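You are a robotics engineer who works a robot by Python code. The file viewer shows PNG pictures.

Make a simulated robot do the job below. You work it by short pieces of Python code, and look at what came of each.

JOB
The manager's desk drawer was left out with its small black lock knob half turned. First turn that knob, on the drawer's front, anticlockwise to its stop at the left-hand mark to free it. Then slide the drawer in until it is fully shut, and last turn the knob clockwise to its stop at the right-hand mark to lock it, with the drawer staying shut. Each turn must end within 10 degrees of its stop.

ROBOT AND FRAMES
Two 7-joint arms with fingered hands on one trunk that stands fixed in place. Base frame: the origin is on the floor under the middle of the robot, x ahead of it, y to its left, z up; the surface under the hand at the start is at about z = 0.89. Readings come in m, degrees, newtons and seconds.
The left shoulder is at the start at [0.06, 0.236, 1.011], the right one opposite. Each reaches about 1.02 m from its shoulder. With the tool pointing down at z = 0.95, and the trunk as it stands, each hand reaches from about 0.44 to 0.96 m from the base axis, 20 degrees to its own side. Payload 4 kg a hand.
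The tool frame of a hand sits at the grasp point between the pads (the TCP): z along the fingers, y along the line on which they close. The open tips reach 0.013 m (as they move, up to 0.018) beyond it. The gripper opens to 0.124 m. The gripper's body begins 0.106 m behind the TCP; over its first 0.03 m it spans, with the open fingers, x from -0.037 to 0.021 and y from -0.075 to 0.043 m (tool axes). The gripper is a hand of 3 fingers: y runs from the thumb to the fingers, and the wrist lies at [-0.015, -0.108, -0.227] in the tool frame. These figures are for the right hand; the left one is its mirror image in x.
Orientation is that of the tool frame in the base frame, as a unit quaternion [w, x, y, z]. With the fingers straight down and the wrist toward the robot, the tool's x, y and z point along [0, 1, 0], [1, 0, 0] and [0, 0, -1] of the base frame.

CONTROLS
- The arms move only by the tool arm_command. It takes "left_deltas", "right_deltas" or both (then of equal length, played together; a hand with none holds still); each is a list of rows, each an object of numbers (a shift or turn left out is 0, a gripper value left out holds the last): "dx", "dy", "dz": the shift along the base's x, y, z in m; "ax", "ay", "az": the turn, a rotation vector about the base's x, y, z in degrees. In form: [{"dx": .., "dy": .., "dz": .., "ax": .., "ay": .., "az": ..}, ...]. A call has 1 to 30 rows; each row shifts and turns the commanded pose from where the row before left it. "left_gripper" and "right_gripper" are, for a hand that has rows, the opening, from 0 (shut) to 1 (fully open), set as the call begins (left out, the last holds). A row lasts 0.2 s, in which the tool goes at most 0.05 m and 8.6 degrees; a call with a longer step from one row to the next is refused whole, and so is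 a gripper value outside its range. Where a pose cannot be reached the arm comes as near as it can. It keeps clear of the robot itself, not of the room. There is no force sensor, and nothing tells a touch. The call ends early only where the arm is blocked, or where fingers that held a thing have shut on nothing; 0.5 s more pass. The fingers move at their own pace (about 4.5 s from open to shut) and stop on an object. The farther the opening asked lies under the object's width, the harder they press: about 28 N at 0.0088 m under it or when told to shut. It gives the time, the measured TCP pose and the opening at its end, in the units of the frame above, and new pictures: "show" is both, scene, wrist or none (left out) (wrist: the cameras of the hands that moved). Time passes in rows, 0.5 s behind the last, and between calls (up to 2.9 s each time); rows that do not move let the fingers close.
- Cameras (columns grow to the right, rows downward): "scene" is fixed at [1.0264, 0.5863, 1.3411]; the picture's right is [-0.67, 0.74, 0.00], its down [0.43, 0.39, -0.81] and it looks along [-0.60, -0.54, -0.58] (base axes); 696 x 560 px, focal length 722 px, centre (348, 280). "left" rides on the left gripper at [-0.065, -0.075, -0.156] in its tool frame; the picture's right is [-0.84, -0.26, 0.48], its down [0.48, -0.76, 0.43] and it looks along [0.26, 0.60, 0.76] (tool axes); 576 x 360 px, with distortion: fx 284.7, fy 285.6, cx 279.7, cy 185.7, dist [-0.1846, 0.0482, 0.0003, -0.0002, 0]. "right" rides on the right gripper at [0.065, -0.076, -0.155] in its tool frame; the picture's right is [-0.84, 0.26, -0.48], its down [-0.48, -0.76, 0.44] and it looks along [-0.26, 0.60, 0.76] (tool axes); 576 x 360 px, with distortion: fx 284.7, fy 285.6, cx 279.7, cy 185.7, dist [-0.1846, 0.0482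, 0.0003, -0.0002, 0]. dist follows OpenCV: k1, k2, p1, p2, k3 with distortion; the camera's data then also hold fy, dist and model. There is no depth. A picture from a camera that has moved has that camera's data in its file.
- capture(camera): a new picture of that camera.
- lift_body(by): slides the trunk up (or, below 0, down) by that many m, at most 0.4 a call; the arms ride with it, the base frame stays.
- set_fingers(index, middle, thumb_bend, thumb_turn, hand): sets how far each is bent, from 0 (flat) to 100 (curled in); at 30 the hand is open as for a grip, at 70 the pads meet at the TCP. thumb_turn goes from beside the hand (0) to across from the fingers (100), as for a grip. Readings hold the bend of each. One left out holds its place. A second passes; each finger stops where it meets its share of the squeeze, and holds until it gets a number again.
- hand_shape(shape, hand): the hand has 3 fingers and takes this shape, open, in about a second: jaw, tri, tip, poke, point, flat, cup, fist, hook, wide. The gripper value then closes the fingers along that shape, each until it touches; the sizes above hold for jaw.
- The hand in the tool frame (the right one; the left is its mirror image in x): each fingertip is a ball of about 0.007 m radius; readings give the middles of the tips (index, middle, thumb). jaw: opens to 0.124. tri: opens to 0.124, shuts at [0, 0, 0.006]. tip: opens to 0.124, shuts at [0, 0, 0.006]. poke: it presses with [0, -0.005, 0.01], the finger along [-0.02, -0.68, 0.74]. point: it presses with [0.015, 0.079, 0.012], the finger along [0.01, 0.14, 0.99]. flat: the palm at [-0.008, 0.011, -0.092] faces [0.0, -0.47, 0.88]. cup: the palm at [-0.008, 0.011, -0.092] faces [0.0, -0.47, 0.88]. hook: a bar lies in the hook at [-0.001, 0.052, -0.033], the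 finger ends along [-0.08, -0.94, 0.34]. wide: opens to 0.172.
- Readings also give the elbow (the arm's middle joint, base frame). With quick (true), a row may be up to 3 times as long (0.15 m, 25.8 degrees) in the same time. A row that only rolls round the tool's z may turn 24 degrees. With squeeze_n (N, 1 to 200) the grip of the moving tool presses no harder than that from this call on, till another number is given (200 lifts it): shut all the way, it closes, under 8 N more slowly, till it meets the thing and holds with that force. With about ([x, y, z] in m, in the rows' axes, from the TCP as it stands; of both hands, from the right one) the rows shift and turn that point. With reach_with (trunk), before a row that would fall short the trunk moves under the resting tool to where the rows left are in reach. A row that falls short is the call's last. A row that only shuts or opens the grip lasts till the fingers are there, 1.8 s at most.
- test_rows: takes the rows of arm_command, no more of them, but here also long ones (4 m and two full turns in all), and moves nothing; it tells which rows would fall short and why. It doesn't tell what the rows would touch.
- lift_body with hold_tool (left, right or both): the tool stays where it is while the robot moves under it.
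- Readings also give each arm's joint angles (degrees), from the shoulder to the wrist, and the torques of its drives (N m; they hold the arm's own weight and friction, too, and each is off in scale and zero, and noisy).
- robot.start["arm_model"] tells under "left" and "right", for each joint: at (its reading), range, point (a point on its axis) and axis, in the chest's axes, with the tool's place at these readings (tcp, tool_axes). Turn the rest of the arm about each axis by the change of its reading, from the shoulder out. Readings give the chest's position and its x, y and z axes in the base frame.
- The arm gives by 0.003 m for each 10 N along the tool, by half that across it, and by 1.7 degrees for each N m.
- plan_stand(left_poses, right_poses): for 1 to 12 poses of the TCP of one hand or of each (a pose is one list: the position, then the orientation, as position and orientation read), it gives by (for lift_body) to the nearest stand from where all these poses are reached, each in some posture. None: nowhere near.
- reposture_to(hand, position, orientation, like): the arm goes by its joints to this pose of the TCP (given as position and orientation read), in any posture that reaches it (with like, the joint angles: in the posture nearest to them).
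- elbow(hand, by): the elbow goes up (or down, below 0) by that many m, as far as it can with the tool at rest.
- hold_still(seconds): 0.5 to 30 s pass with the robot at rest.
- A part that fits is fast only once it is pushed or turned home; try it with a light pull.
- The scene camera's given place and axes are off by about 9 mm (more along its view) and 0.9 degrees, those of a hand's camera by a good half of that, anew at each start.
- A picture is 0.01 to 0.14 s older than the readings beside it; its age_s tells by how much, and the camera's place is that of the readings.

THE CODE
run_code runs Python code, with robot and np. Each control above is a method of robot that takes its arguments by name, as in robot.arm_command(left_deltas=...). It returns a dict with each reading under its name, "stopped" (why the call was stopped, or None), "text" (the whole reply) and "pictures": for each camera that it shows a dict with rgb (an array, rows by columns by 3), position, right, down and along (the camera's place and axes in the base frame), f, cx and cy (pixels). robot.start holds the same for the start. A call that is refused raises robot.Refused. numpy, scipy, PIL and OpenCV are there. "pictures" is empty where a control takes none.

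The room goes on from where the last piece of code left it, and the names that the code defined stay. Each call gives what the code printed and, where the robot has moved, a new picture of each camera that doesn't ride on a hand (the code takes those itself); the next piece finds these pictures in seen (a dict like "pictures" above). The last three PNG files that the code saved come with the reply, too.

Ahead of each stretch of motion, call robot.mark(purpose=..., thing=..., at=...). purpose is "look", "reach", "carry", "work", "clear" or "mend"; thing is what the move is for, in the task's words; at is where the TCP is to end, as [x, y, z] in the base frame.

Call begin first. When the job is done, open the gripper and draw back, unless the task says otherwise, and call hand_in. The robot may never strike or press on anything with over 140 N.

Request:
begin()

```text
The code runs in /workdir/runs/start0.
clock: 0.0
left_position: [0.5513, 0.4376, 1.0369]
left_orientation: [-0.001, 0.707, 0.708, 0.0]
left_gripper_width: 0.1236
left_shape: jaw
left_bend: [30.0, 30.0, 30.0, 98.0]
left_fingertips: [[-0.0077, 0.0698, 0.0052], [0.0094, 0.0689, 0.0045], [0.0003, -0.0692, 0.0014]]
left_joint angles: [14.3, -0.5, -2.6, 109.8, -10.0, 29.9, -16.8]
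left_joint torques: [-4.11, -9.35, 4.37, -6.28, 0.2, -0.89, 0.23]
left_elbow: [0.0933, 0.3817, 1.3782]
right_position: [0.6258, -0.1483, 1.0147]
right_orientation: [-0.001, 0.706, 0.708, -0.001]
right_gripper_width: 0.1235
right_shape: jaw
right_bend: [30.0, 30.0, 30.0, 98.0]
right_fingertips: [[0.0077, 0.0693, 0.0048], [-0.0088, 0.0688, 0.0049], [-0.0002, -0.0689, 0.0014]]
right_joint angles: [-10.8, 16.6, 8.2, 107.8, -55.5, 35.9, 52.1]
right_joint torques: [-5.69, -14.37, 3.79, -6.68, -0.13, -0.48, 0.24]
right_elbow: [0.2075, -0.3328, 1.3718]
trunk travel left (down, up): [-0.374, 0.216]
chest position: [0.0014, 0.0005, 1.0117]
chest axes: [[1.0, 0.0004, -0.0015], [-0.0004, 1.0, -0.0005], [0.0015, 0.0005, 1.0]]
at 0 s; pictures: scene
```

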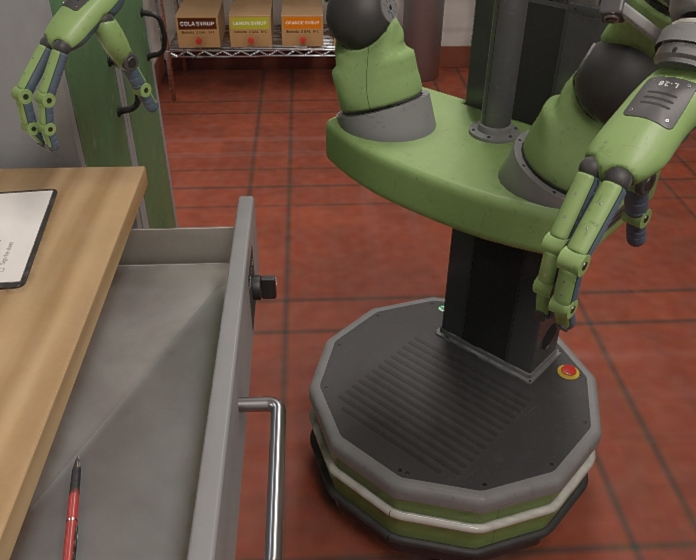

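```python
from PIL import Image
import cv2, json
print(robot.start.keys())
print(robot.start['arm_model'])
for c in ['scene','left','right']:
    r=robot.capture(camera=c)
    p=r['pictures'][c]
    print({k:v for k,v in p.items() if k!='rgb'})
    Image.fromarray(p['rgb']).resize((p['rgb'].shape[1]*2,p['rgb'].shape[0]*2),Image.LANCZOS).save(c+'.png')
    globals()['p0_'+c]=p
```

```text
dict_keys(['stopped', 'text', 'clock', 'left_position', 'left_orientation', 'left_gripper_width', 'left_shape', 'left_bend', 'left_fingertips', 'left_joint angles', 'left_joint torques', 'left_elbow', 'right_position', 'right_orientation', 'right_gripper_width', 'right_shape', 'right_bend', 'right_fingertips', 'right_joint angles', 'right_joint torques', 'right_elbow', 'trunk travel left (down, up)', 'chest position', 'chest axes', 'pictures', 'arm_model'])
{'left': {'at': [14.27, -0.54, -2.64, 109.83, -10.05, 29.9, -16.83], 'range': [[-129.0, 129.0], [-84.0, 118.0], [-147.0, 147.0], [2.0, 147.0], [-164.0, 164.0], [-115.0, 115.0], [-172.0, 172.0]], 'point': [[0.0587, 0.1762, -0.1612], [0.0584, 0.2351, 0.0005], [0.0572, 0.2757, 0.1126], [0.0918, 0.3812, 0.3708], [0.2116, 0.4147, 0.3565], [0.4399, 0.4512, 0.2547], [0.4821, 0.4512, 0.1989]], 'axis': [[-0.0014, 0.3424, 0.9396], [-0.246, 0.9105, -0.3323], [0.0106, -0.3403, -0.9403], [-0.2903, 0.8988, -0.3285], [-0.9037, -0.1447, 0.4029], [-0.231, 0.9572, -0.1745], [-0.6037, -0.0004, 0.7972]], 'slides': [False, False, False, False, False, False, False], 'tcp': [0.548, 0.4362, 0.0282], 'tool_axes': [[-0.0002, 1.0, 0.0003], [1.0, 0.0002, 0.0024], [0.0024, 0.0003, -1.0]]}, 'right': {'at': [-10.84, 16.62, 8.22, 107.82, -55.47, 35.86, 52.1], 'range': [[-129.0, 129.0], [-84.0, 118.0], [-147.0, 147.0], [2.0, 147.0], [-164.0, 164.0], [-115.0, 115.0],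 [-172.0, 172.0]], 'point': [[0.0587, -0.177, -0.1614], [0.0584, -0.2361, 0.0003], [0.0918, -0.2693, 0.1099], [0.2051, -0.3312, 0.3595], [0.3186, -0.2819, 0.341], [0.5146, -0.165, 0.2327], [0.5568, -0.1649, 0.1769]], 'axis': [[0.0014, 0.3434, -0.9392], [-0.1886, 0.9224, 0.3369], [0.2795, -0.2785, 0.9189], [-0.3213, 0.8747, 0.3628], [0.7759, 0.4629, -0.4288], [-0.6295, 0.6143, -0.4759], [0.6035, 0.0007, -0.7974]], 'slides': [False, False, False, False, False, False, False], 'tcp': [0.6226, -0.1497, 0.0063], 'tool_axes': [[-0.0005, 1.0, 0.0005], [1.0, 0.0004, 0.0021], [0.0021, 0.0005, -1.0]]}}
{'position': array([1.0264, 0.5863, 1.3411]), 'right': array([-0.6714,  0.7411,  0.    ]), 'down': array([ 0.4336,  0.3928, -0.811 ]), 'along': array([-0.601 , -0.5445, -0.585 ]), 'f': 722.5, 'cx': 348.0, 'cy': 280.0, 'age_s': 0.039}
{'position': array([0.4742, 0.371 , 1.192 ]), 'right': array([-0.2563, -0.8378, -0.482 ]), 'down': array([-0.7604,  0.4827, -0.4345]), 'along': array([ 0.5967,  0.2552, -0.7608]), 'f': 284.7, 'cx': 279.7, 'cy': 185.7, 'fy': 285.6, 'dist': array([-0.1846,  0.0482,  0.0003, -0.0002,  0.    ]), 'model': 'radial', 'age_s': 0.031}
{'position': array([ 0.5508, -0.0831,  1.1701]), 'right': array([ 0.2579, -0.8371,  0.4825]), 'down': array([-0.7598, -0.4842, -0.434 ]), 'along': array([ 0.5969, -0.2545, -0.7609]), 'f': 284.7, 'cx': 279.7, 'cy': 185.7, 'fy': 285.6, 'dist': array([-0.1846,  0.0482,  0.0003, -0.0002,  0.    ]), 'model': 'radial', 'age_s': 0.031}
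at 0 s; pictures: scene.png, left.png, right.png
```

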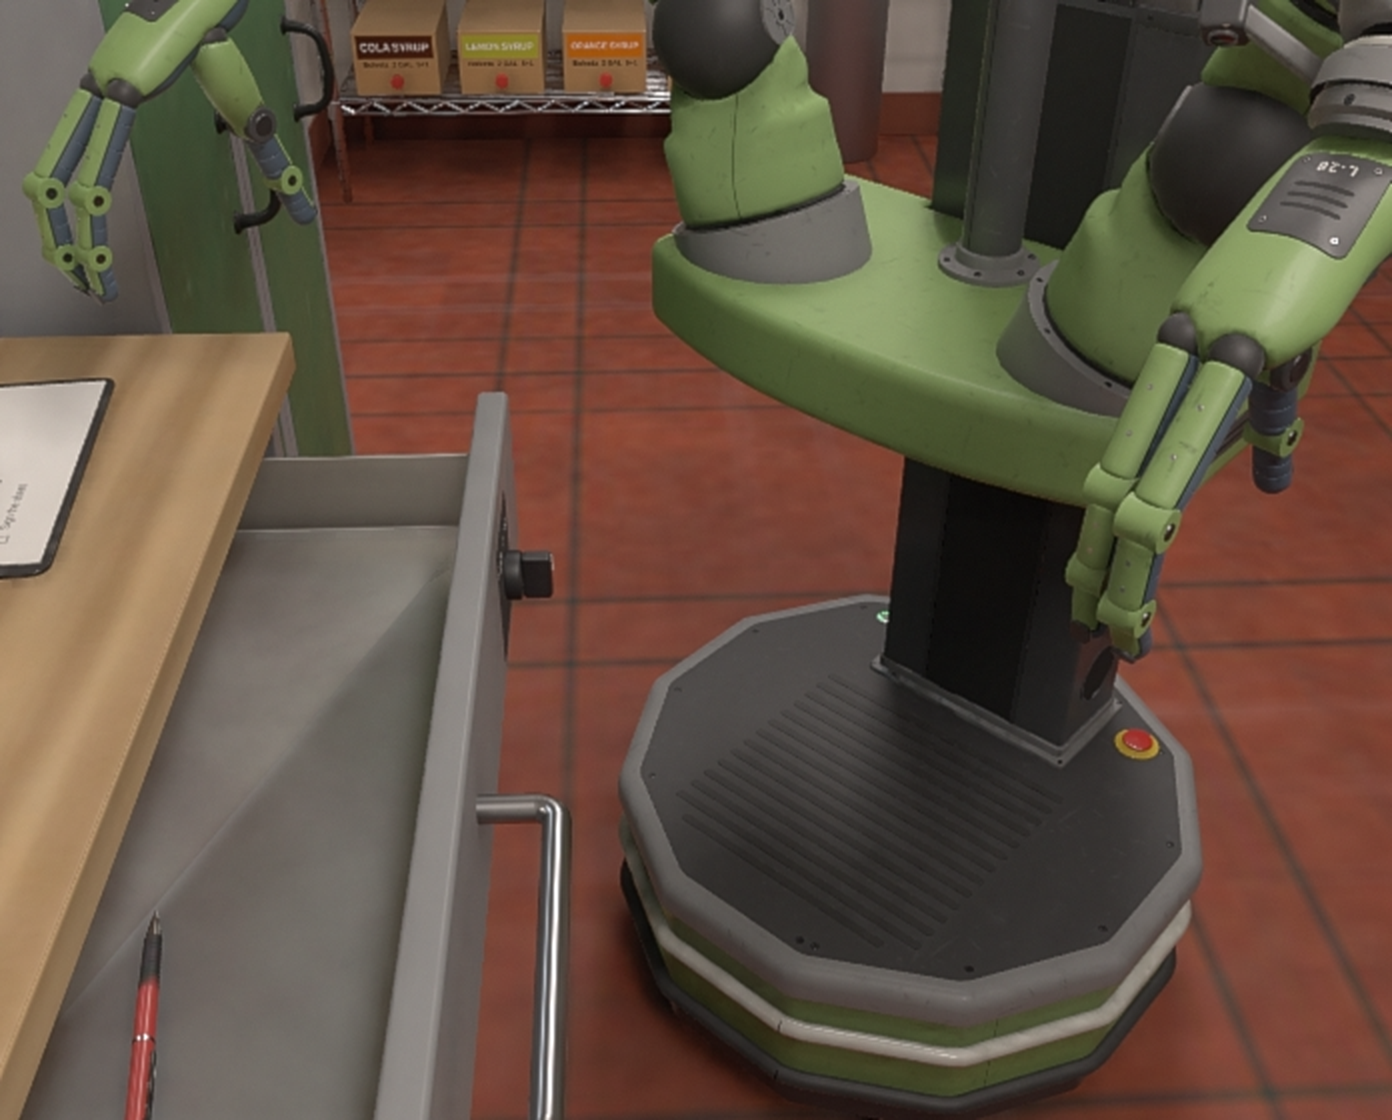

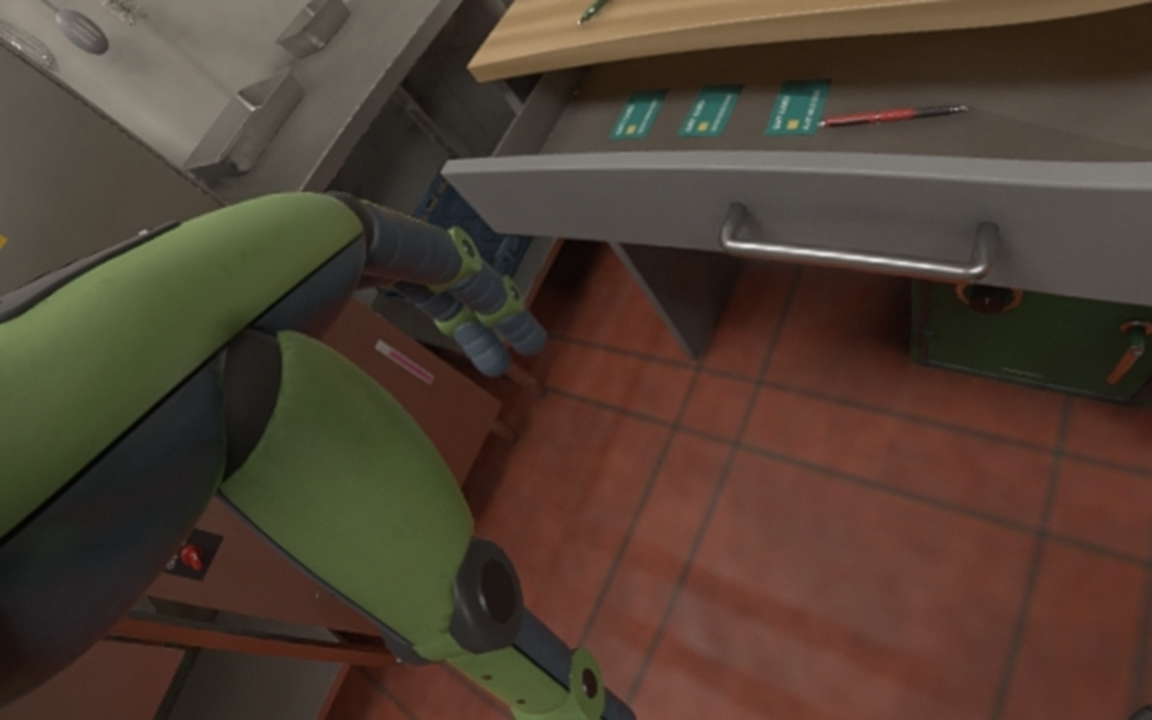

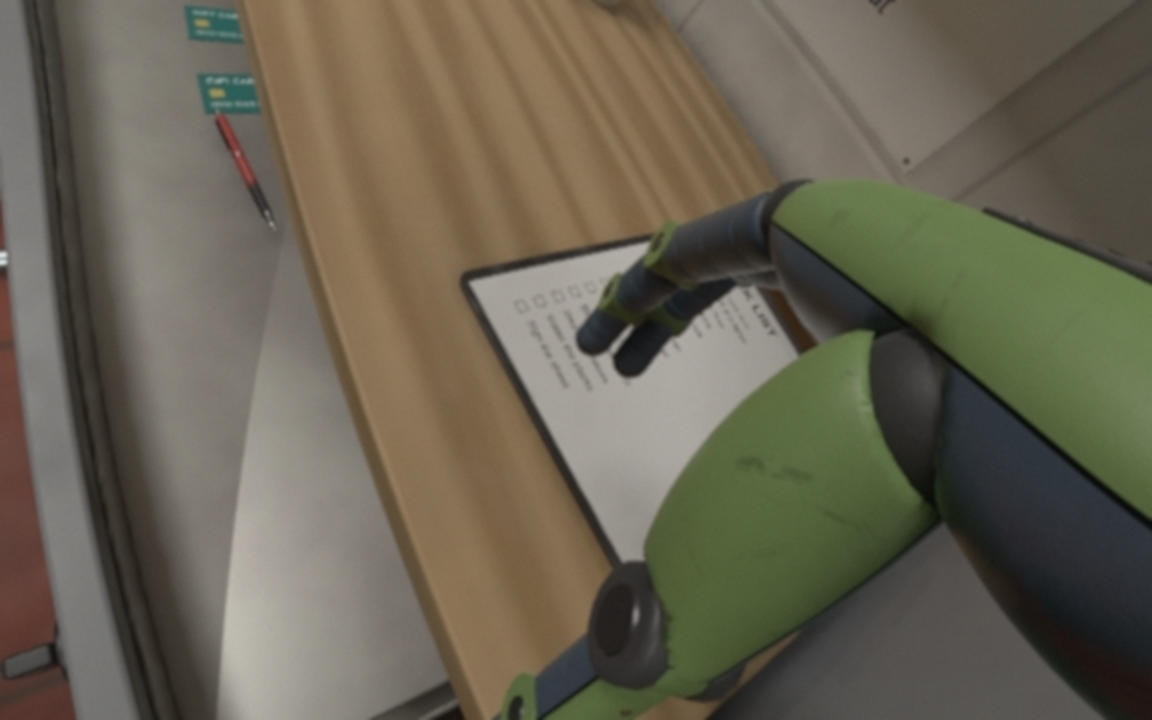

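```python
from scipy.spatial.transform import Rotation as Rot
np.set_printoptions(precision=4,suppress=True)
def Kof(p): return np.array([[p['f'],0,p['cx']],[0,p.get('fy',p['f']),p['cy']],[0,0,1.]])
def Rof(p): return np.stack([p['right'],p['down'],p['along']],1)
def ray(p,u,v):
    if 'dist' in p:
        xy=cv2.undistortPointsIter(np.array([[[u,v]]],float),Kof(p),np.array(p['dist'],float),None,None,(cv2.TERM_CRITERIA_COUNT|cv2.TERM_CRITERIA_EPS,100,1e-9))[0,0]
    else: xy=[(u-p['cx'])/p['f'],(v-p['cy'])/p['f']]
    d=Rof(p)@np.array([xy[0],xy[1],1.]); return np.array(p['position']),d/np.linalg.norm(d)
def proj(p,X):
    X=np.atleast_2d(X); Y=(X-np.array(p['position']))@Rof(p)
    uv,_=cv2.projectPoints(Y,np.zeros(3),np.zeros(3),Kof(p),np.array(p.get('dist',np.zeros(5)),float))
    return uv[:,0]
def tri(*obs):
    A=np.zeros((3,3));b=np.zeros(3);rs=[]
    for p,u,v in obs:
        o,d=ray(p,u,v);M=np.eye(3)-np.outer(d,d);A+=M;b+=M@o;rs.append((o,M))
    X=np.linalg.solve(A,b)
    return X,[float(np.linalg.norm(M@(X-o))) for o,M in rs]
def onz(p,u,v,z):
    o,d=ray(p,u,v);return o+d*(z-o[2])/d[2]
def crop(p,box,s,name):
    im=Image.fromarray(p['rgb']).crop(box); im=im.resize((im.width*s,im.height*s),Image.BICUBIC); im.save(name)
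S,L,Rr=p0_scene,p0_left,p0_right
print('pen tip',tri((S,78.5,456),(L,484.5,54),(Rr,137.5,115)))
print('pen tip',tri((S,78.5,456),(L,484.5,54)),tri((S,78.5,456),(Rr,137.5,115)),tri((L,484.5,54),(Rr,137.5,115)))
print('knob',tri((S,269,283),(Rr,14,331)))
print('post',tri((S,240,404),(L,494,115)))
print('desk edge',onz(S,145,167,.89),onz(S,0,530,.89),onz(L,235,34,.89),onz(Rr,122,0,.89),onz(Rr,240,355,.89))
crop(S,(220,220,310,340),9,'a.png')
crop(Rr,(0,290,90,360),10,'b.png')
```

```text
pen tip (array([0.8424, 0.0535, 0.7665]), [0.004045613171965885, 0.0069433989094895635, 0.0052474819450432945])
pen tip (array([0.8434, 0.0441, 0.7566]), [0.0003625150878809592, 0.0003625150878811343]) (array([0.8461, 0.0571, 0.7685]), [0.0017070456875748533, 0.0017070456875750476]) (array([0.8351, 0.0548, 0.7736]), [0.004511827230566653, 0.004511827230566707])
knob (array([0.522 , 0.0052, 0.79  ]), [0.011648210381503972, 0.011648210381503947])
post (array([0.7019, 0.1406, 0.7893]), [0.0017558145761270088, 0.0017558145761269702])
desk edge [ 0.5536 -0.2153  0.89  ] [0.9599 0.1874 0.89  ] [1.2154 0.456  0.89  ] [0.9286 0.1598 0.89  ] [ 0.5695 -0.1936  0.89  ]
at 0 s; pictures: a.png, b.png
```

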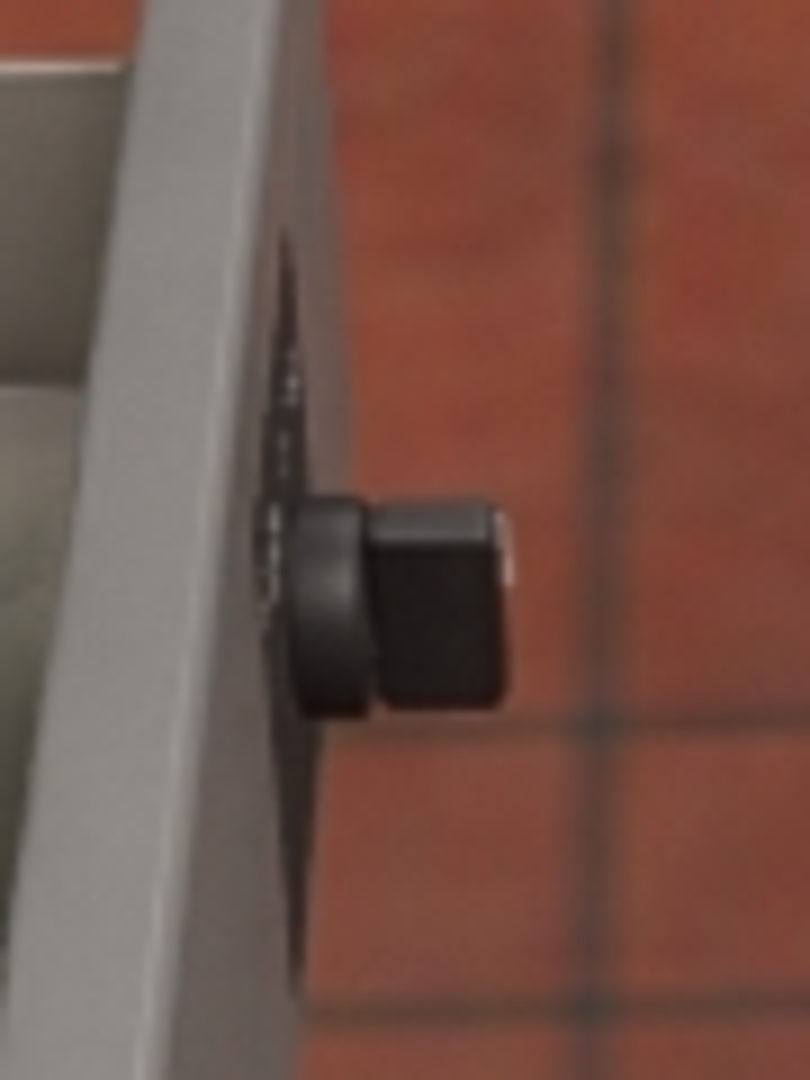

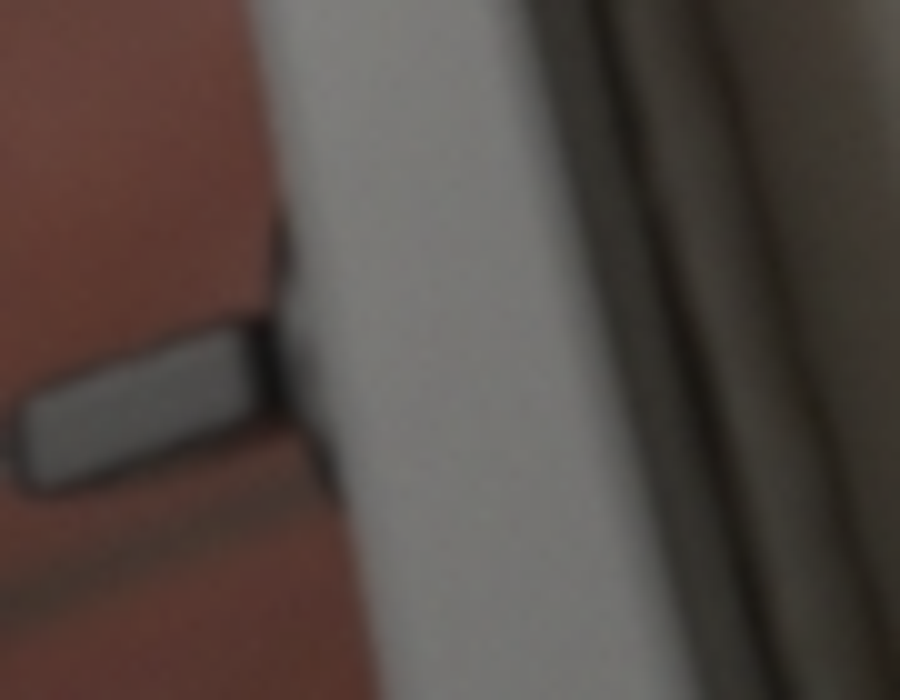

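```python
def Rq(q): return Rot.from_quat([q[1],q[2],q[3],q[0]]).as_matrix()
def qR(R):
    q=Rot.from_matrix(R).as_quat(); return [float(q[3]),float(q[0]),float(q[1]),float(q[2])]
st=robot.start
def tips(r,h): return np.array(r[h+'_position'])+np.array(r[h+'_fingertips'])@Rq(r[h+'_orientation']).T
from PIL import ImageDraw
def show(p,box,s,name,pts=None,lines=None,gam=1.0):
    a=(255*(p['rgb']/255.)**gam).astype(np.uint8)
    im=Image.fromarray(a).crop(box); im=im.resize((im.width*s,im.height*s),Image.BICUBIC); d=ImageDraw.Draw(im)
    f=lambda uv:((uv[0]+.5-box[0])*s,(uv[1]+.5-box[1])*s)
    if pts is not None:
        for uv in proj(p,pts):
            x,y=f(uv); d.ellipse([x-3,y-3,x+3,y+3],outline=(255,255,0))
    if lines is not None:
        for ln in lines:
            d.line([f(uv) for uv in proj(p,np.array(ln))],fill=(0,255,255))
    im.save(name)
T=np.vstack([tips(st,'left'),tips(st,'right')])
print(proj(S,T),proj(L,T[:3]),proj(Rr,T[3:]))
show(S,(0,60,180,180),6,'a.png',T)
show(S,(510,200,690,350),6,'b.png',T)
show(L,(200,20,576,220),4,'c.png',T[:3])
```

```text
[[569.5155 299.6777]
 [592.7611 308.3052]
 [662.5087 222.6425]
 [ 58.427  133.1031]
 [ 51.011  128.8438]
 [158.3033  92.6888]] [[267.3376 168.5316]
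 [249.5391 179.5949]
 [312.2229 362.5781]] [[289.6406 170.002 ]
 [306.5631 180.8273]
 [243.7497 365.347 ]]
at 0 s; pictures: a.png, b.png, c.png
```

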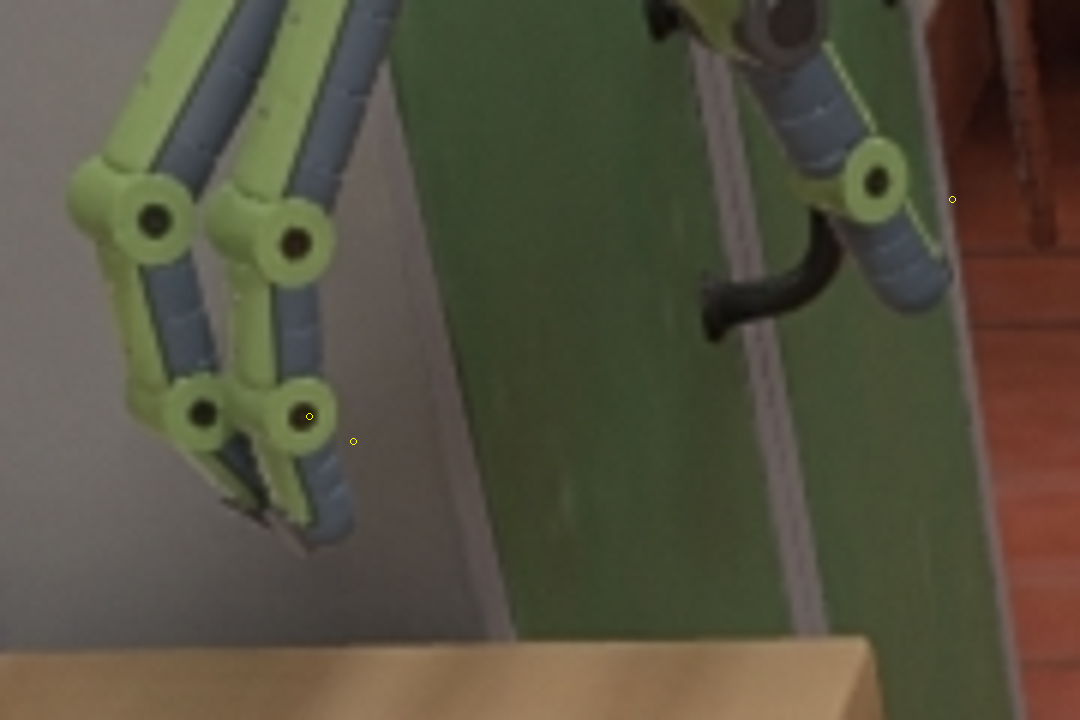

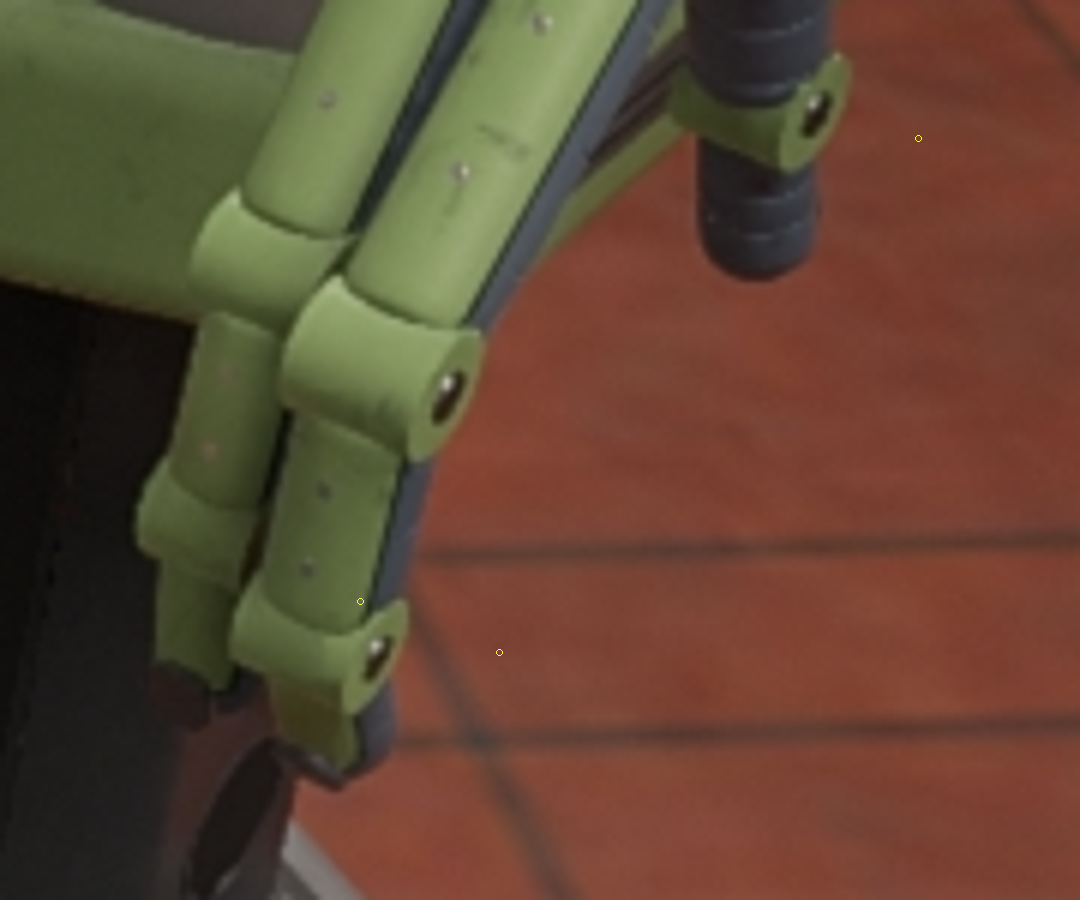

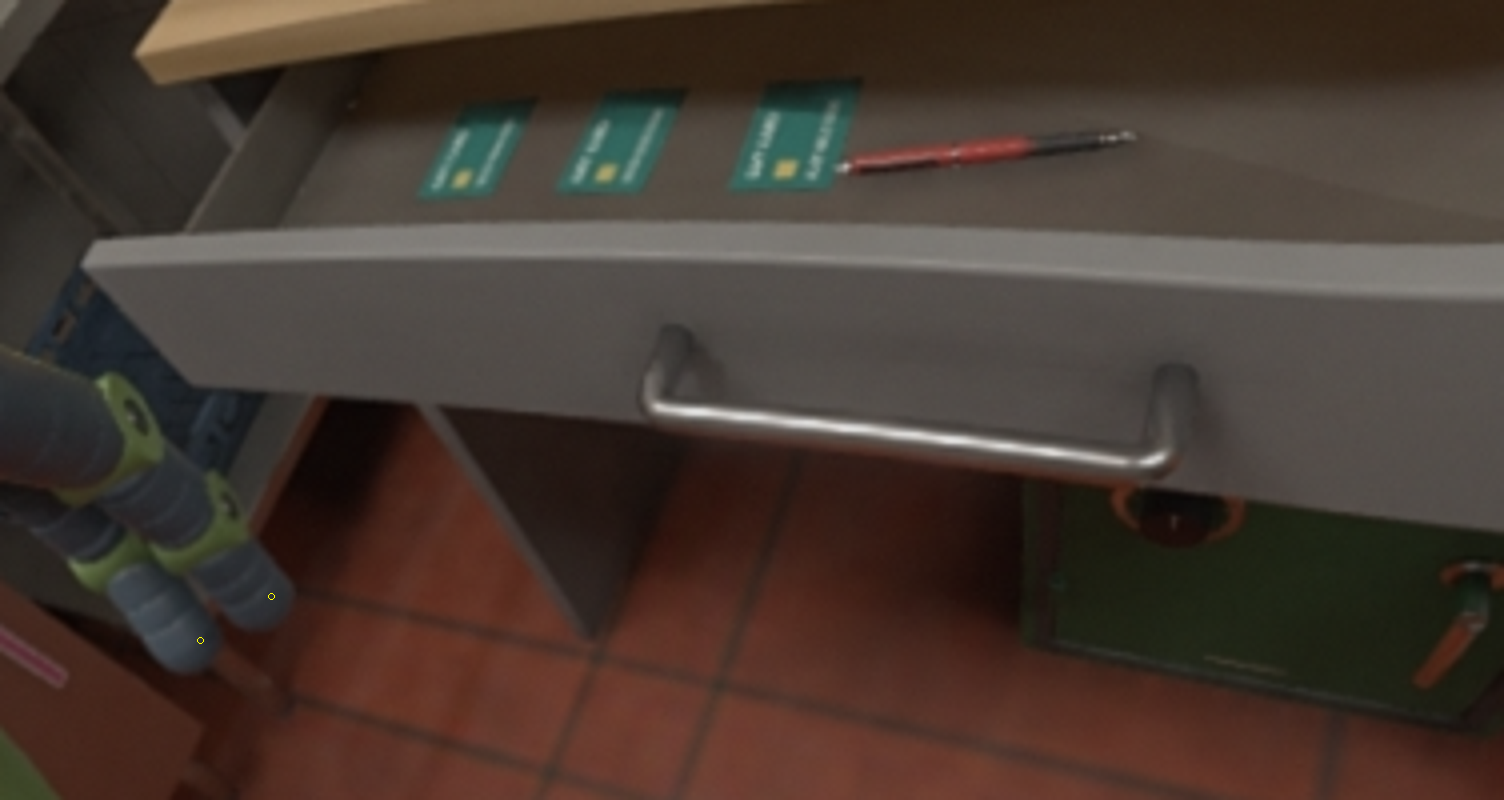

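```python
from scipy.optimize import least_squares
def adj(p,x):
    q=dict(p); R=Rof(p); R2=R@Rot.from_rotvec(x[3:6]).as_matrix()
    q['position']=np.array(p['position'])+R@x[:3]; q['right'],q['down'],q['along']=R2[:,0],R2[:,1],R2[:,2]; return q
show(Rr,(0,0,360,260),4,'a.png',T[3:])
show(S,(0,150,320,560),3,'b.png')
```

```text
at 0 s; pictures: a.png, b.png
```

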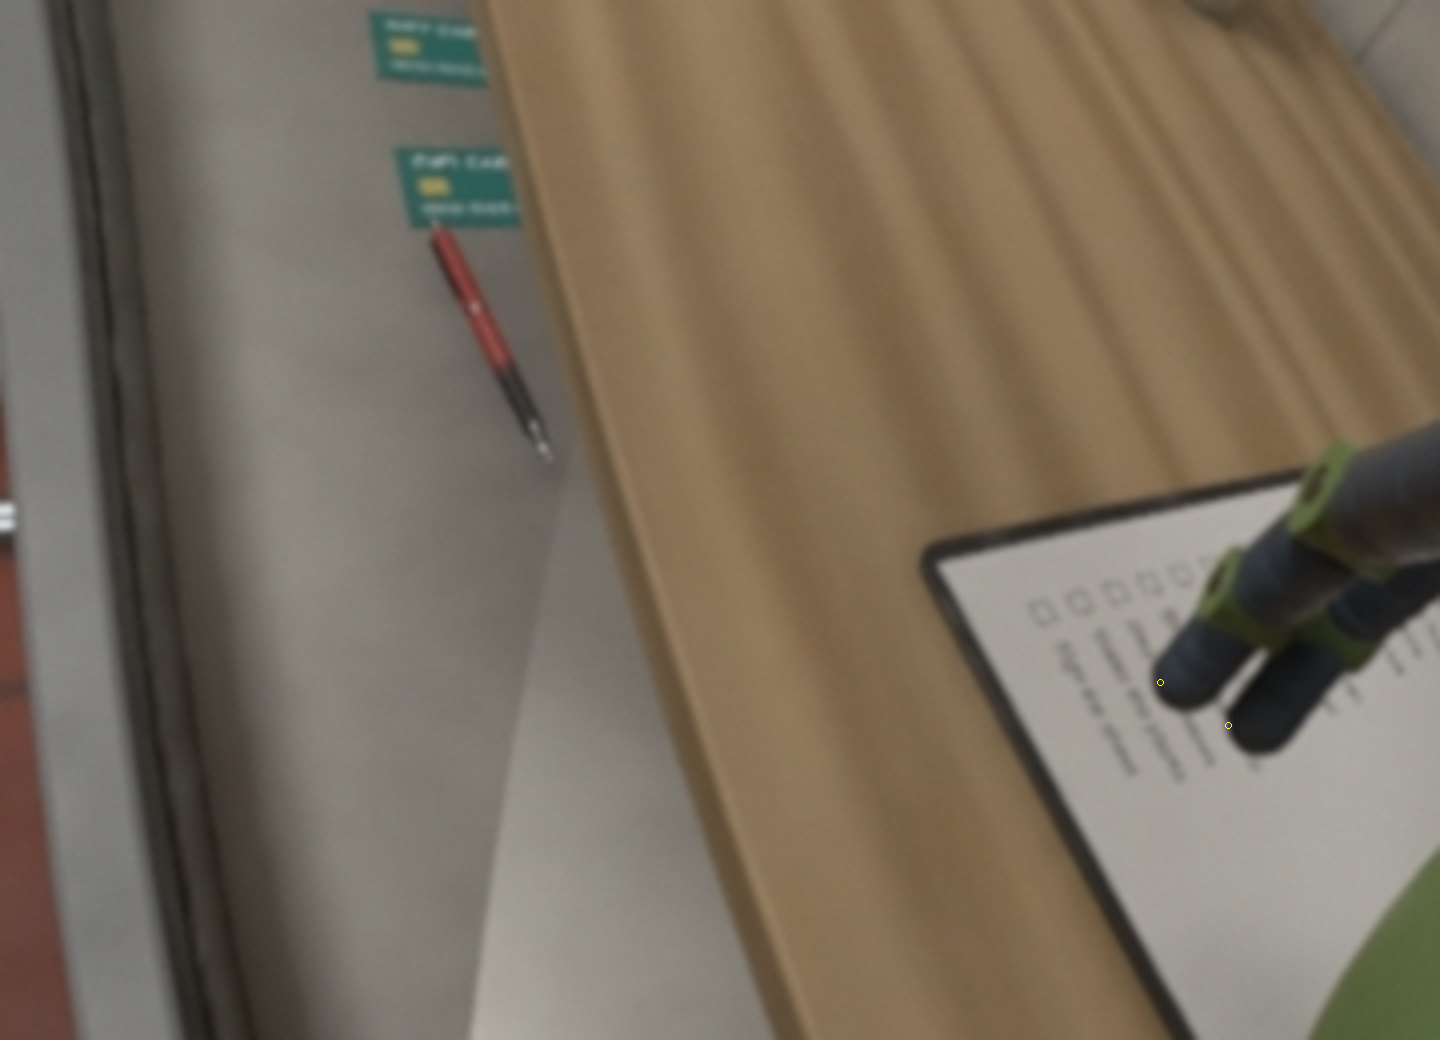

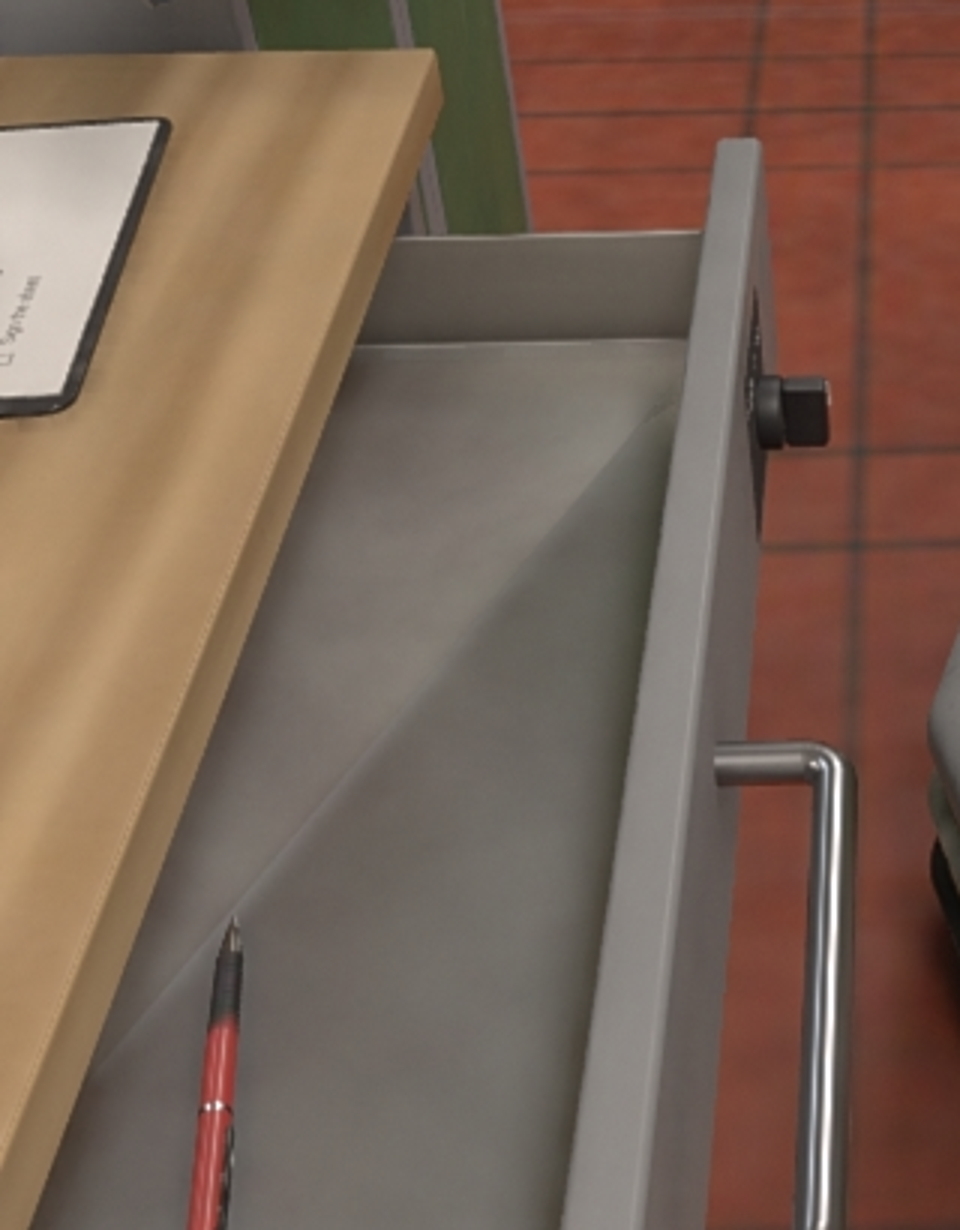

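```python
def cv(x,y,box,s): return (x/s+box[0]-.5,y/s+box[1]-.5)
cS=lambda x,y:cv(x,y,(0,150),3); cR=lambda x,y:cv(x,y,(0,0),4); cL=lambda x,y:cv(x,y,(200,20),4)
known=[('S',T[3],(52.8,145.3),1.5),('S',T[4],(44.8,141.5),2),('S',T[5],(151.8,106.2),1),('S',T[0],(544.5,310.3),3),('S',T[1],(566.7,320.3),2),('S',T[2],(635.7,237),1.5),
 ('L',T[0],(263.3,168.3),1),('L',T[1],(245.3,179),1),('R',T[3],cR(1185,678),1),('R',T[4],cR(1261,721),1)]
ties={'pentip':[('S',cS(235,915)),('L',cL(1138,136)),('R',cR(550,462))],
'penred':[('S',cS(224,1018)),('L',cL(1030,146)),('R',cR(503,370))],
'penring':[('S',cS(215,1107)),('L',cL(955,154)),('R',cR(474,307))],
'chip1':[('L',cL(785,169)),('R',cR(434,186))],'chip2':[('L',cL(606,173)),('R',cR(403,47))],
'clip':[('S',cS(62,396)),('R',cR(938,563))],
'knobtop':[('S',cv(435,520,(220,220),9)),('R',cv(140,405,(0,290),10))],
'bend':[('S',cS(828,770)),('L',cL(1158,457))],
}
lines={'desk':[('S',cS(433,50)),('S',cS(0,1165)),('S',cS(218,605)),('L',cL(136,53)),('L',cL(420,2)),('R',cR(489,0)),('R',cR(808,1036)),('R',cR(622,480))],
'front':[('S',cS(760,141)),('S',cS(646,1225)),('L',cL(83,267)),('L',cL(700,257)),('L',cL(1490,298)),('R',cR(17,560)),('R',cR(75,1036)),('R',cv(388,690,(0,290),10))],
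'back':[('S',cS(719,141)),('S',cS(561,1225)),('L',cL(97,241)),('L',cL(700,222)),('L',cL(1490,244)),('R',cR(50,5)),('R',cR(180,1036)),('R',cv(700,690,(0,290),10))]}
cams={'S':S,'L':L,'R':Rr}
tn=list(ties); ln=list(lines)
x0=np.r_[np.zeros(18),np.radians(45),[.54,.89,.41,.85,.43,.85],np.concatenate([tri(*[(cams[c],*uv) for c,uv in ties[k]])[0] for k in tn])]
def linedist(p,uv,P0,d):
    o,r=ray(p,*uv); nn=np.cross(P0-o,d); nn/=np.linalg.norm(nn); return nn@r*p['f']
def res(x):
    C={k:adj(cams[k],x[6*i:6*i+6]) for i,k in enumerate('SLR')}
    r=list(x[0:3]/np.array([.006,.006,.01]))+list(x[3:6]/np.radians(.7))
    for i in (1,2): r+=list(x[6*i:6*i+3]/.004)+list(x[6*i+3:6*i+6]/np.radians(.4))
    for c,X,uv,s in known: r+=list((proj(C[c],X)[0]-uv)/s)
    a=x[18]; t=np.array([np.cos(a),np.sin(a),0]); n=np.array([t[1],-t[0],0])
    for i,k in enumerate(ln):
        P0=n*x[19+2*i]+np.array([0,0,x[20+2*i]])
        for c,uv in lines[k]: r.append(linedist(C[c],uv,P0,t)/.8)
    r.append((x[22]-x[24])/.0005)
    for i,k in enumerate(tn):
        for c,uv in ties[k]: r+=list((proj(C[c],x[25+3*i:28+3*i])[0]-uv)/1.)
    return np.array(r)
sol=least_squares(res,x0,x_scale=.01,loss='soft_l1');x=sol.x
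print(np.round(sol.fun,1))
for i in range(3): print(x[6*i:6*i+3],np.degrees(x[6*i+3:6*i+6]))
print(np.degrees(x[18]),x[19:25])
cov=np.linalg.inv(sol.jac.T@sol.jac); sd=np.sqrt(np.diag(cov)); print(np.degrees(sd[18]))
for i,k in enumerate(tn): print(k,x[25+3*i:28+3*i],sd[25+3*i:28+3*i])
xba=x.copy()
```

```text
[ 0.8 -0.4 -2.   0.9  1.  -0.4  0.9  0.1  1.1  0.3 -0.5 -1.3 -1.   0.1
  2.6 -0.1 -0.2 -0.8 -0.1  0.1  0.3 -0.2 -0.9 -0.1  0.2  0.3  0.2 -0.3
  0.4  0.2  0.3 -0.2  0.2  0.2  0.4 -0.4 -1.   0.3  1.  -0.2  0.2  0.4
 -0.7 -0.1 -0.4  0.1  0.6 -0.8 -0.   0.6 -0.3  0.3 -0.3  0.4 -0.5  0.8
  0.  -0.1 -0.1  0.7 -0.8 -0.  -0.  -0.1  0.   0.2  0.  -0.2 -0.1  0.4
  0.2  0.  -0.5  0.4  0.   0.4  0.  -0.5 -0.6  0.4  0.4 -0.  -0.  -0.
  0.   0.   0.   0.  -0.  -0.4 -0.2 -0.5  0.2 -0.3  0.1 -0.1  0.1 -0.8
 -0.6 -0.7  1.7]
[ 0.0047 -0.0024 -0.0203] [ 0.658   0.6933 -0.2758]
[0.0036 0.0004 0.0044] [ 0.1013 -0.1945 -0.5241]
[-0.0041  0.0004  0.0104] [-0.0551 -0.0991 -0.3138]
44.91458560368496 [0.54   0.8886 0.3856 0.8538 0.4065 0.8538]
0.25803330893415477
pentip [0.8371 0.0552 0.7707] [0.0017 0.002  0.0022]
penred [0.8639 0.0946 0.7734] [0.0017 0.002  0.0023]
penring [0.8844 0.1234 0.7737] [0.0018 0.002  0.0024]
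chip1 [0.9408 0.1866 0.7667] [0.0037 0.0023 0.0038]
chip2 [1.013  0.2598 0.7669] [0.0048 0.0026 0.0042]
clip [ 0.7882 -0.0959  0.8936] [0.0014 0.0016 0.0016]
knobtop [0.5188 0.0052 0.8083] [0.0017 0.0017 0.0022]
bend [0.6718 0.1798 0.8038] [0.0022 0.0024 0.0033]
at 0 s; pictures: none, as the robot has not moved
```

```python
a=xba[18]; t=np.array([np.cos(a),np.sin(a),0]); n=np.array([t[1],-t[0],0]); up=np.array([0,0,1.])
B=np.stack([n,t,up])
Sc=adj(S,xba[:6]); Rc=adj(Rr,xba[12:18]); Lc=adj(L,xba[6:12])
def onp(p,uv,nn,d):
    o,r=ray(p,*uv); return o+r*(d-nn@o)/(nn@r)
for nm,xy in dict(tl=(372,543),tr=(500,543),bl=(380,706),br=(505,706)).items(): print(nm,B@onp(Sc,cv(*xy,(220,220),9),t,.375))
for xy in [(10,400),(35,495),(250,320),(280,425)]: print(B@onp(Rc,cv(*xy,(0,290),10),up,.808))
print('front right corner',B@onp(Sc,cS(760,141),up,.8538),'left',B@onp(Lc,cL(83,267),up,.8538),'bottom',B@onp(Lc,cL(193,385),n,.3856))
print('desk corner',B@onp(Sc,cS(433,50),up,.8886),B@onp(Lc,cL(136,53),up,.8886),B@onp(Lc,cL(160,84),n,.54))
print('leg foot',B@onp(Lc,cL(588,637),up,0))
AM=st['arm_model']['left']
def fk(q,AM=AM):
    R=np.eye(3);p=np.zeros(3);pts=[]
    for i in range(7):
        P=np.array(AM['point'][i]);ax=np.array(AM['axis'][i]);ax/=np.linalg.norm(ax)
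        pts.append(R@P+p)
        Ri=Rot.from_rotvec(ax*np.radians(q[i]-AM['at'][i])).as_matrix()
        p=p+R@(P-Ri@P);R=R@Ri
    return R@np.array(AM['tcp'])+p,R@np.array(AM['tool_axes']).T,np.array(pts)
rng_=np.array(AM['range'])
def ik(P,R,q0,cz,w=1e-4):
    def f(q):
        p,r,_=fk(q); return np.r_[p+[0.0014,0.0005,cz]-P,.3*Rot.from_matrix(r@R.T).as_rotvec(),w*np.radians(q-q0)*30]
    s=least_squares(f,np.clip(q0,rng_[:,0]+.1,rng_[:,1]-.1),bounds=(rng_[:,0],rng_[:,1])); return s.x,np.linalg.norm(s.fun[:6])
def Rgrip(roll=0,pitch=0,yaw=0):
    R=np.stack([-up,t,n],1)
    return Rot.from_rotvec(n*np.radians(roll)).as_matrix()@Rot.from_rotvec(up*np.radians(yaw)).as_matrix()@Rot.from_rotvec(t*np.radians(pitch)).as_matrix()@R
K0=B.T@np.array([.3626,.371,.793])
def rows_to(P0,R0,P1,R1,N):
    d=(P1-P0)/N; w=np.degrees(Rot.from_matrix(R1@R0.T).as_rotvec())/N
    return [dict(dx=float(d[0]),dy=float(d[1]),dz=float(d[2]),ax=float(w[0]),ay=float(w[1]),az=float(w[2])) for _ in range(N)]
P0=np.array(st['left_position']);R0=Rq(st['left_orientation'])
for pitch in (0,15,30):
    W=[(P0,R0),(K0-.08*n,Rgrip(0,pitch)),(K0,Rgrip(0,pitch)),(K0,Rgrip(-50,pitch)),(K0+.18*n,Rgrip(-50,pitch)),(K0+.18*n,Rgrip(50,pitch))]
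    rows=sum([rows_to(*W[i],*W[i+1],1) for i in range(len(W)-1)],[])
    print(pitch,robot.test_rows(left_deltas=rows)['text'])
    print(robot.plan_stand(left_poses=[list(map(float,p))+qR(r) for p,r in W[1:]])['text'])
```

```text
tl [0.3714 0.375  0.8074]
tr [0.3528 0.375  0.8069]
bl [0.3719 0.375  0.7778]
br [0.3534 0.375  0.7773]
[0.3541 0.3758 0.808 ]
[0.3549 0.3667 0.808 ]
[0.3715 0.3752 0.808 ]
[0.3723 0.3648 0.808 ]
front right corner [0.3863 0.2321 0.8538] left [0.3856 1.1639 0.8538] bottom [0.3856 1.1624 0.7354]
desk corner [0.5413 0.2002 0.8886] [0.542  1.1974 0.8886] [0.54   1.1944 0.8628]
leg foot [0.5731 1.1877 0.    ]
0 left hand would fall short: row 1, 2, 3, 4, 5 (row 1: joint 4 at its end (1 is at the shoulder); short by 0.239 m and 51.0 degrees; another posture of the arm reaches the last pose; with reach_with the robot looks for a place from which the rows are in reach)
left fingertips at the last pose, as now bent (base frame): [[0.675, -0.1, 0.852], [0.684, -0.091, 0.841], [0.615, -0.156, 0.741]]
by: 0.1
15 left hand would fall short: row 1, 2, 3, 5 (row 1: joint 4 at its end (1 is at the shoulder); short by 0.233 m and 44.0 degrees; another posture of the arm reaches the last pose; with reach_with the robot looks for a place from which the rows are in reach)
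left fingertips at the last pose, as now bent (base frame): [[0.677, -0.1, 0.851], [0.683, -0.088, 0.84], [0.615, -0.156, 0.741]]
by: 0.1
30 left hand would fall short: row 1, 2, 3 (row 1: joint 4 at its end (1 is at the shoulder); short by 0.224 m and 36.0 degrees; another posture of the arm reaches the last pose; with reach_with the robot looks for a place from which the rows are in reach)
left fingertips at the last pose, as now bent (base frame): [[0.679, -0.1, 0.85], [0.681, -0.086, 0.84], [0.615, -0.155, 0.74]]
by: 0.1
at 0 s; pictures: scene
```

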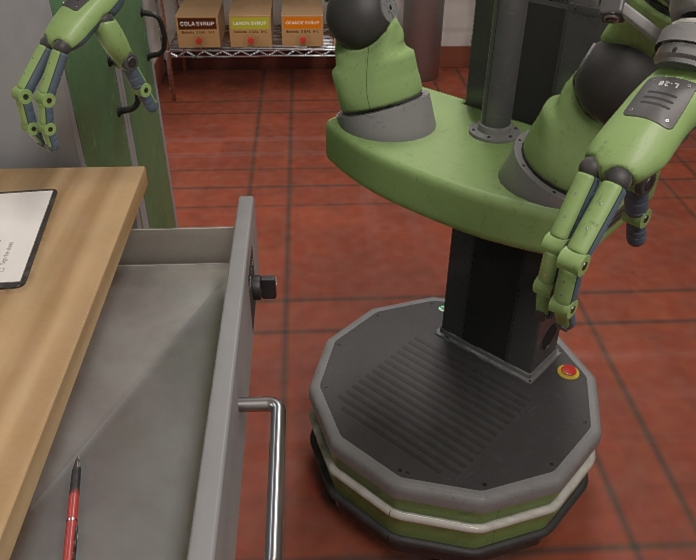

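```python
for uv in [(327,125),(350,152),(400,177),(470,195),(550,208)]: print(onp(Sc,uv,up,.82))
def RB(roll=0,pitch=0,yaw=0):
    return Rgrip(roll,pitch,yaw)@Rot.from_rotvec([0,0,np.pi]).as_matrix()
for pitch in (0,15,30):
  for yaw in (0,15):
    W=[(P0,R0),(K0-.08*n,RB(0,pitch,yaw)),(K0,RB(0,pitch,yaw)),(K0,RB(-50,pitch,yaw)),(K0+.18*n,RB(-50,pitch,yaw)),(K0+.18*n,RB(50,pitch,yaw))]
    rows=sum([rows_to(*W[i],*W[i+1],1) for i in range(len(W)-1)],[])
    print('B',pitch,yaw,robot.test_rows(left_deltas=rows)['text'].split('\n')[0])
    q=np.array(AM['at'])
    for i in range(len(W)-1):
        for s in np.linspace(0,1,11)[1:]:
            P=W[i][0]*(1-s)+W[i+1][0]*s; R=Rot.from_rotvec(s*Rot.from_matrix(W[i+1][1]@W[i][1].T).as_rotvec()).as_matrix()@W[i][1]
            q,e=ik(P,R,q,1.0117)
        print('  ',np.round(q),round(e,4),fk(q)[2][3]+[0,0,1.0117])
```

```text
[ 0.1189 -0.2621  0.82  ]
[ 0.1764 -0.154   0.82  ]
[ 0.1913 -0.0327  0.82  ]
[0.1649 0.0847 0.82  ]
[0.1168 0.1964 0.82  ]
B 0 0 left hand would fall short: row 1, 2, 3, 4, 5 (row 1: joint 4 at its end (1 is at the shoulder); short by 0.288 m and 94.0 degrees; another posture of the arm reaches the last pose; with reach_with the robot looks for a place from which the rows are in reach)
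   [-118.  -67. -140.  132. -130.  -34.  -78.] 0.0 [0.2599 0.58   1.0232]
   [-127.  -73. -136.  125. -126.  -29.  -76.] 0.0 [0.3129 0.5426 0.993 ]
   [-127.  -84. -143.  119. -114.  -57.  -54.] 0.0 [0.3185 0.5238 0.9189]
   [-129.  -84. -128.  115. -111.  -37.  -44.] 0.1257 [0.333  0.5135 0.9298]
   [-129.  -84. -116.  120. -103.   18. -135.] 0.101 [0.336  0.5127 0.9377]
B 0 15 left hand would fall short: row 1, 2, 3, 4, 5 (row 1: joint 4 at its end (1 is at the shoulder); short by 0.3 m and 91.0 degrees; another posture of the arm reaches the last pose; with reach_with the robot looks for a place from which the rows are in reach)
   [ -11.   64.  -29.  141.  -73. -103. -110.] 0.0 [0.428  0.2356 1.1638]
   [ -16.   63.  -23.  133.  -63.  -96. -101.] 0.0 [0.4201 0.2043 1.1789]
   [  -2.   67.  -12.  130.  -66. -105.  -62.] 0.0 [0.4383 0.2713 1.1302]
   [-10.  72.  -2. 106. -52. -89. -49.] 0.0 [0.443  0.2048 1.116 ]
   [ -40.   70.  -29.  113.  -38.  -71. -124.] 0.0 [0.3656 0.0538 1.192 ]
B 15 0 left hand would fall short: row 1, 4, 5 (row 1: joint 4 at its end (1 is at the shoulder); short by 0.234 m and 74.0 degrees; another posture of the arm reaches the last pose; with reach_with the robot looks for a place from which the rows are in reach)
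   [  73.   77.   61.  136.  -24.   17. -172.] 0.0 [0.203  0.6032 0.9558]
   [  61.   80.   60.  128.  -23.   13. -169.] 0.0 [0.2823 0.5601 0.9504]
   [  73.  106.   64.  117.   -3.   33. -162.] 0.0 [0.2042 0.5224 0.776 ]
   [  46.  114.   73.   91.   -2.   32. -162.] 0.0 [0.3336 0.3972 0.7723]
   [   1.   58.   23.  112.  -16.  -17. -172.] 0.0 [0.4135 0.2863 1.1879]
B 15 15 left hand would fall short: row 1, 2, 3, 4, 5 (row 1: joint 4 at its end (1 is at the shoulder); short by 0.267 m and 78.0 degrees; another posture of the arm reaches the last pose; with reach_with the robot looks for a place from which the rows are in reach)
   [-118.  -64. -135.  145.  -68.  -21. -123.] 0.0 [0.2565 0.5802 1.0486]
   [-129.  -69. -132.  136.  -52.  -20. -133.] 0.0 [0.3207 0.5362 1.0279]
   [-122.  -79. -132.  127. -104.  -30.  -46.] 0.0 [0.291  0.5541 0.9504]
   [-129.  -84. -122.  116. -106.  -19.  -37.] 0.0994 [0.3346 0.5129 0.9336]
   [-129.  -84. -118.  127. -154.   25.  -78.] 0.1209 [0.3356 0.5127 0.9363]
B 30 0 left hand would fall short: row 4, 5 (row 4: joint 1, 2, 7 at its end (1 is at the shoulder); short by 0.136 m and 0.0 degrees; another posture of the arm reaches the last pose; with reach_with the robot looks for a place from which the rows are in reach)
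   [  61.   59.   56.  136.   -4.   14. -172.] 0.0 [0.2587 0.5731 1.0844]
   [  48.   63.   54.  127.   -2.   12. -169.] 0.0 [0.3253 0.5252 1.0766]
   [  60.   88.   58.  112.   14.   40. -162.] 0.0 [0.2839 0.5421 0.8919]
   [  36.   97.   62.   85.   16.   42. -159.] 0.0 [0.3951 0.4056 0.8813]
   [ -19.   53.    8.  111.    6.  -14. -167.] 0.0 [0.3782 0.1956 1.2483]
B 30 15 left hand would fall short: row 1, 2, 4, 5 (row 1: joint 4 at its end (1 is at the shoulder); short by 0.205 m and 58.0 degrees; another posture of the arm reaches the last pose; with reach_with the robot looks for a place from which the rows are in reach)
   [  62.   62.   57.  145.    1.   -8. -172.] 0.0 [0.2545 0.579  1.0653]
   [  49.   65.   55.  136.    4.  -11. -170.] 0.0 [0.3254 0.5282 1.0609]
   [  63.   85.   60.  122.   17.   20. -158.] 0.0 [0.271  0.5578 0.9109]
   [  38.   93.   63.   96.   20.   20. -154.] 0.0 [0.3907 0.4277 0.9023]
   [ -12.   59.   17.  115.   10.  -37. -172.] 0.0 [0.4067 0.2135 1.2066]
at 0 s; pictures: scene
```

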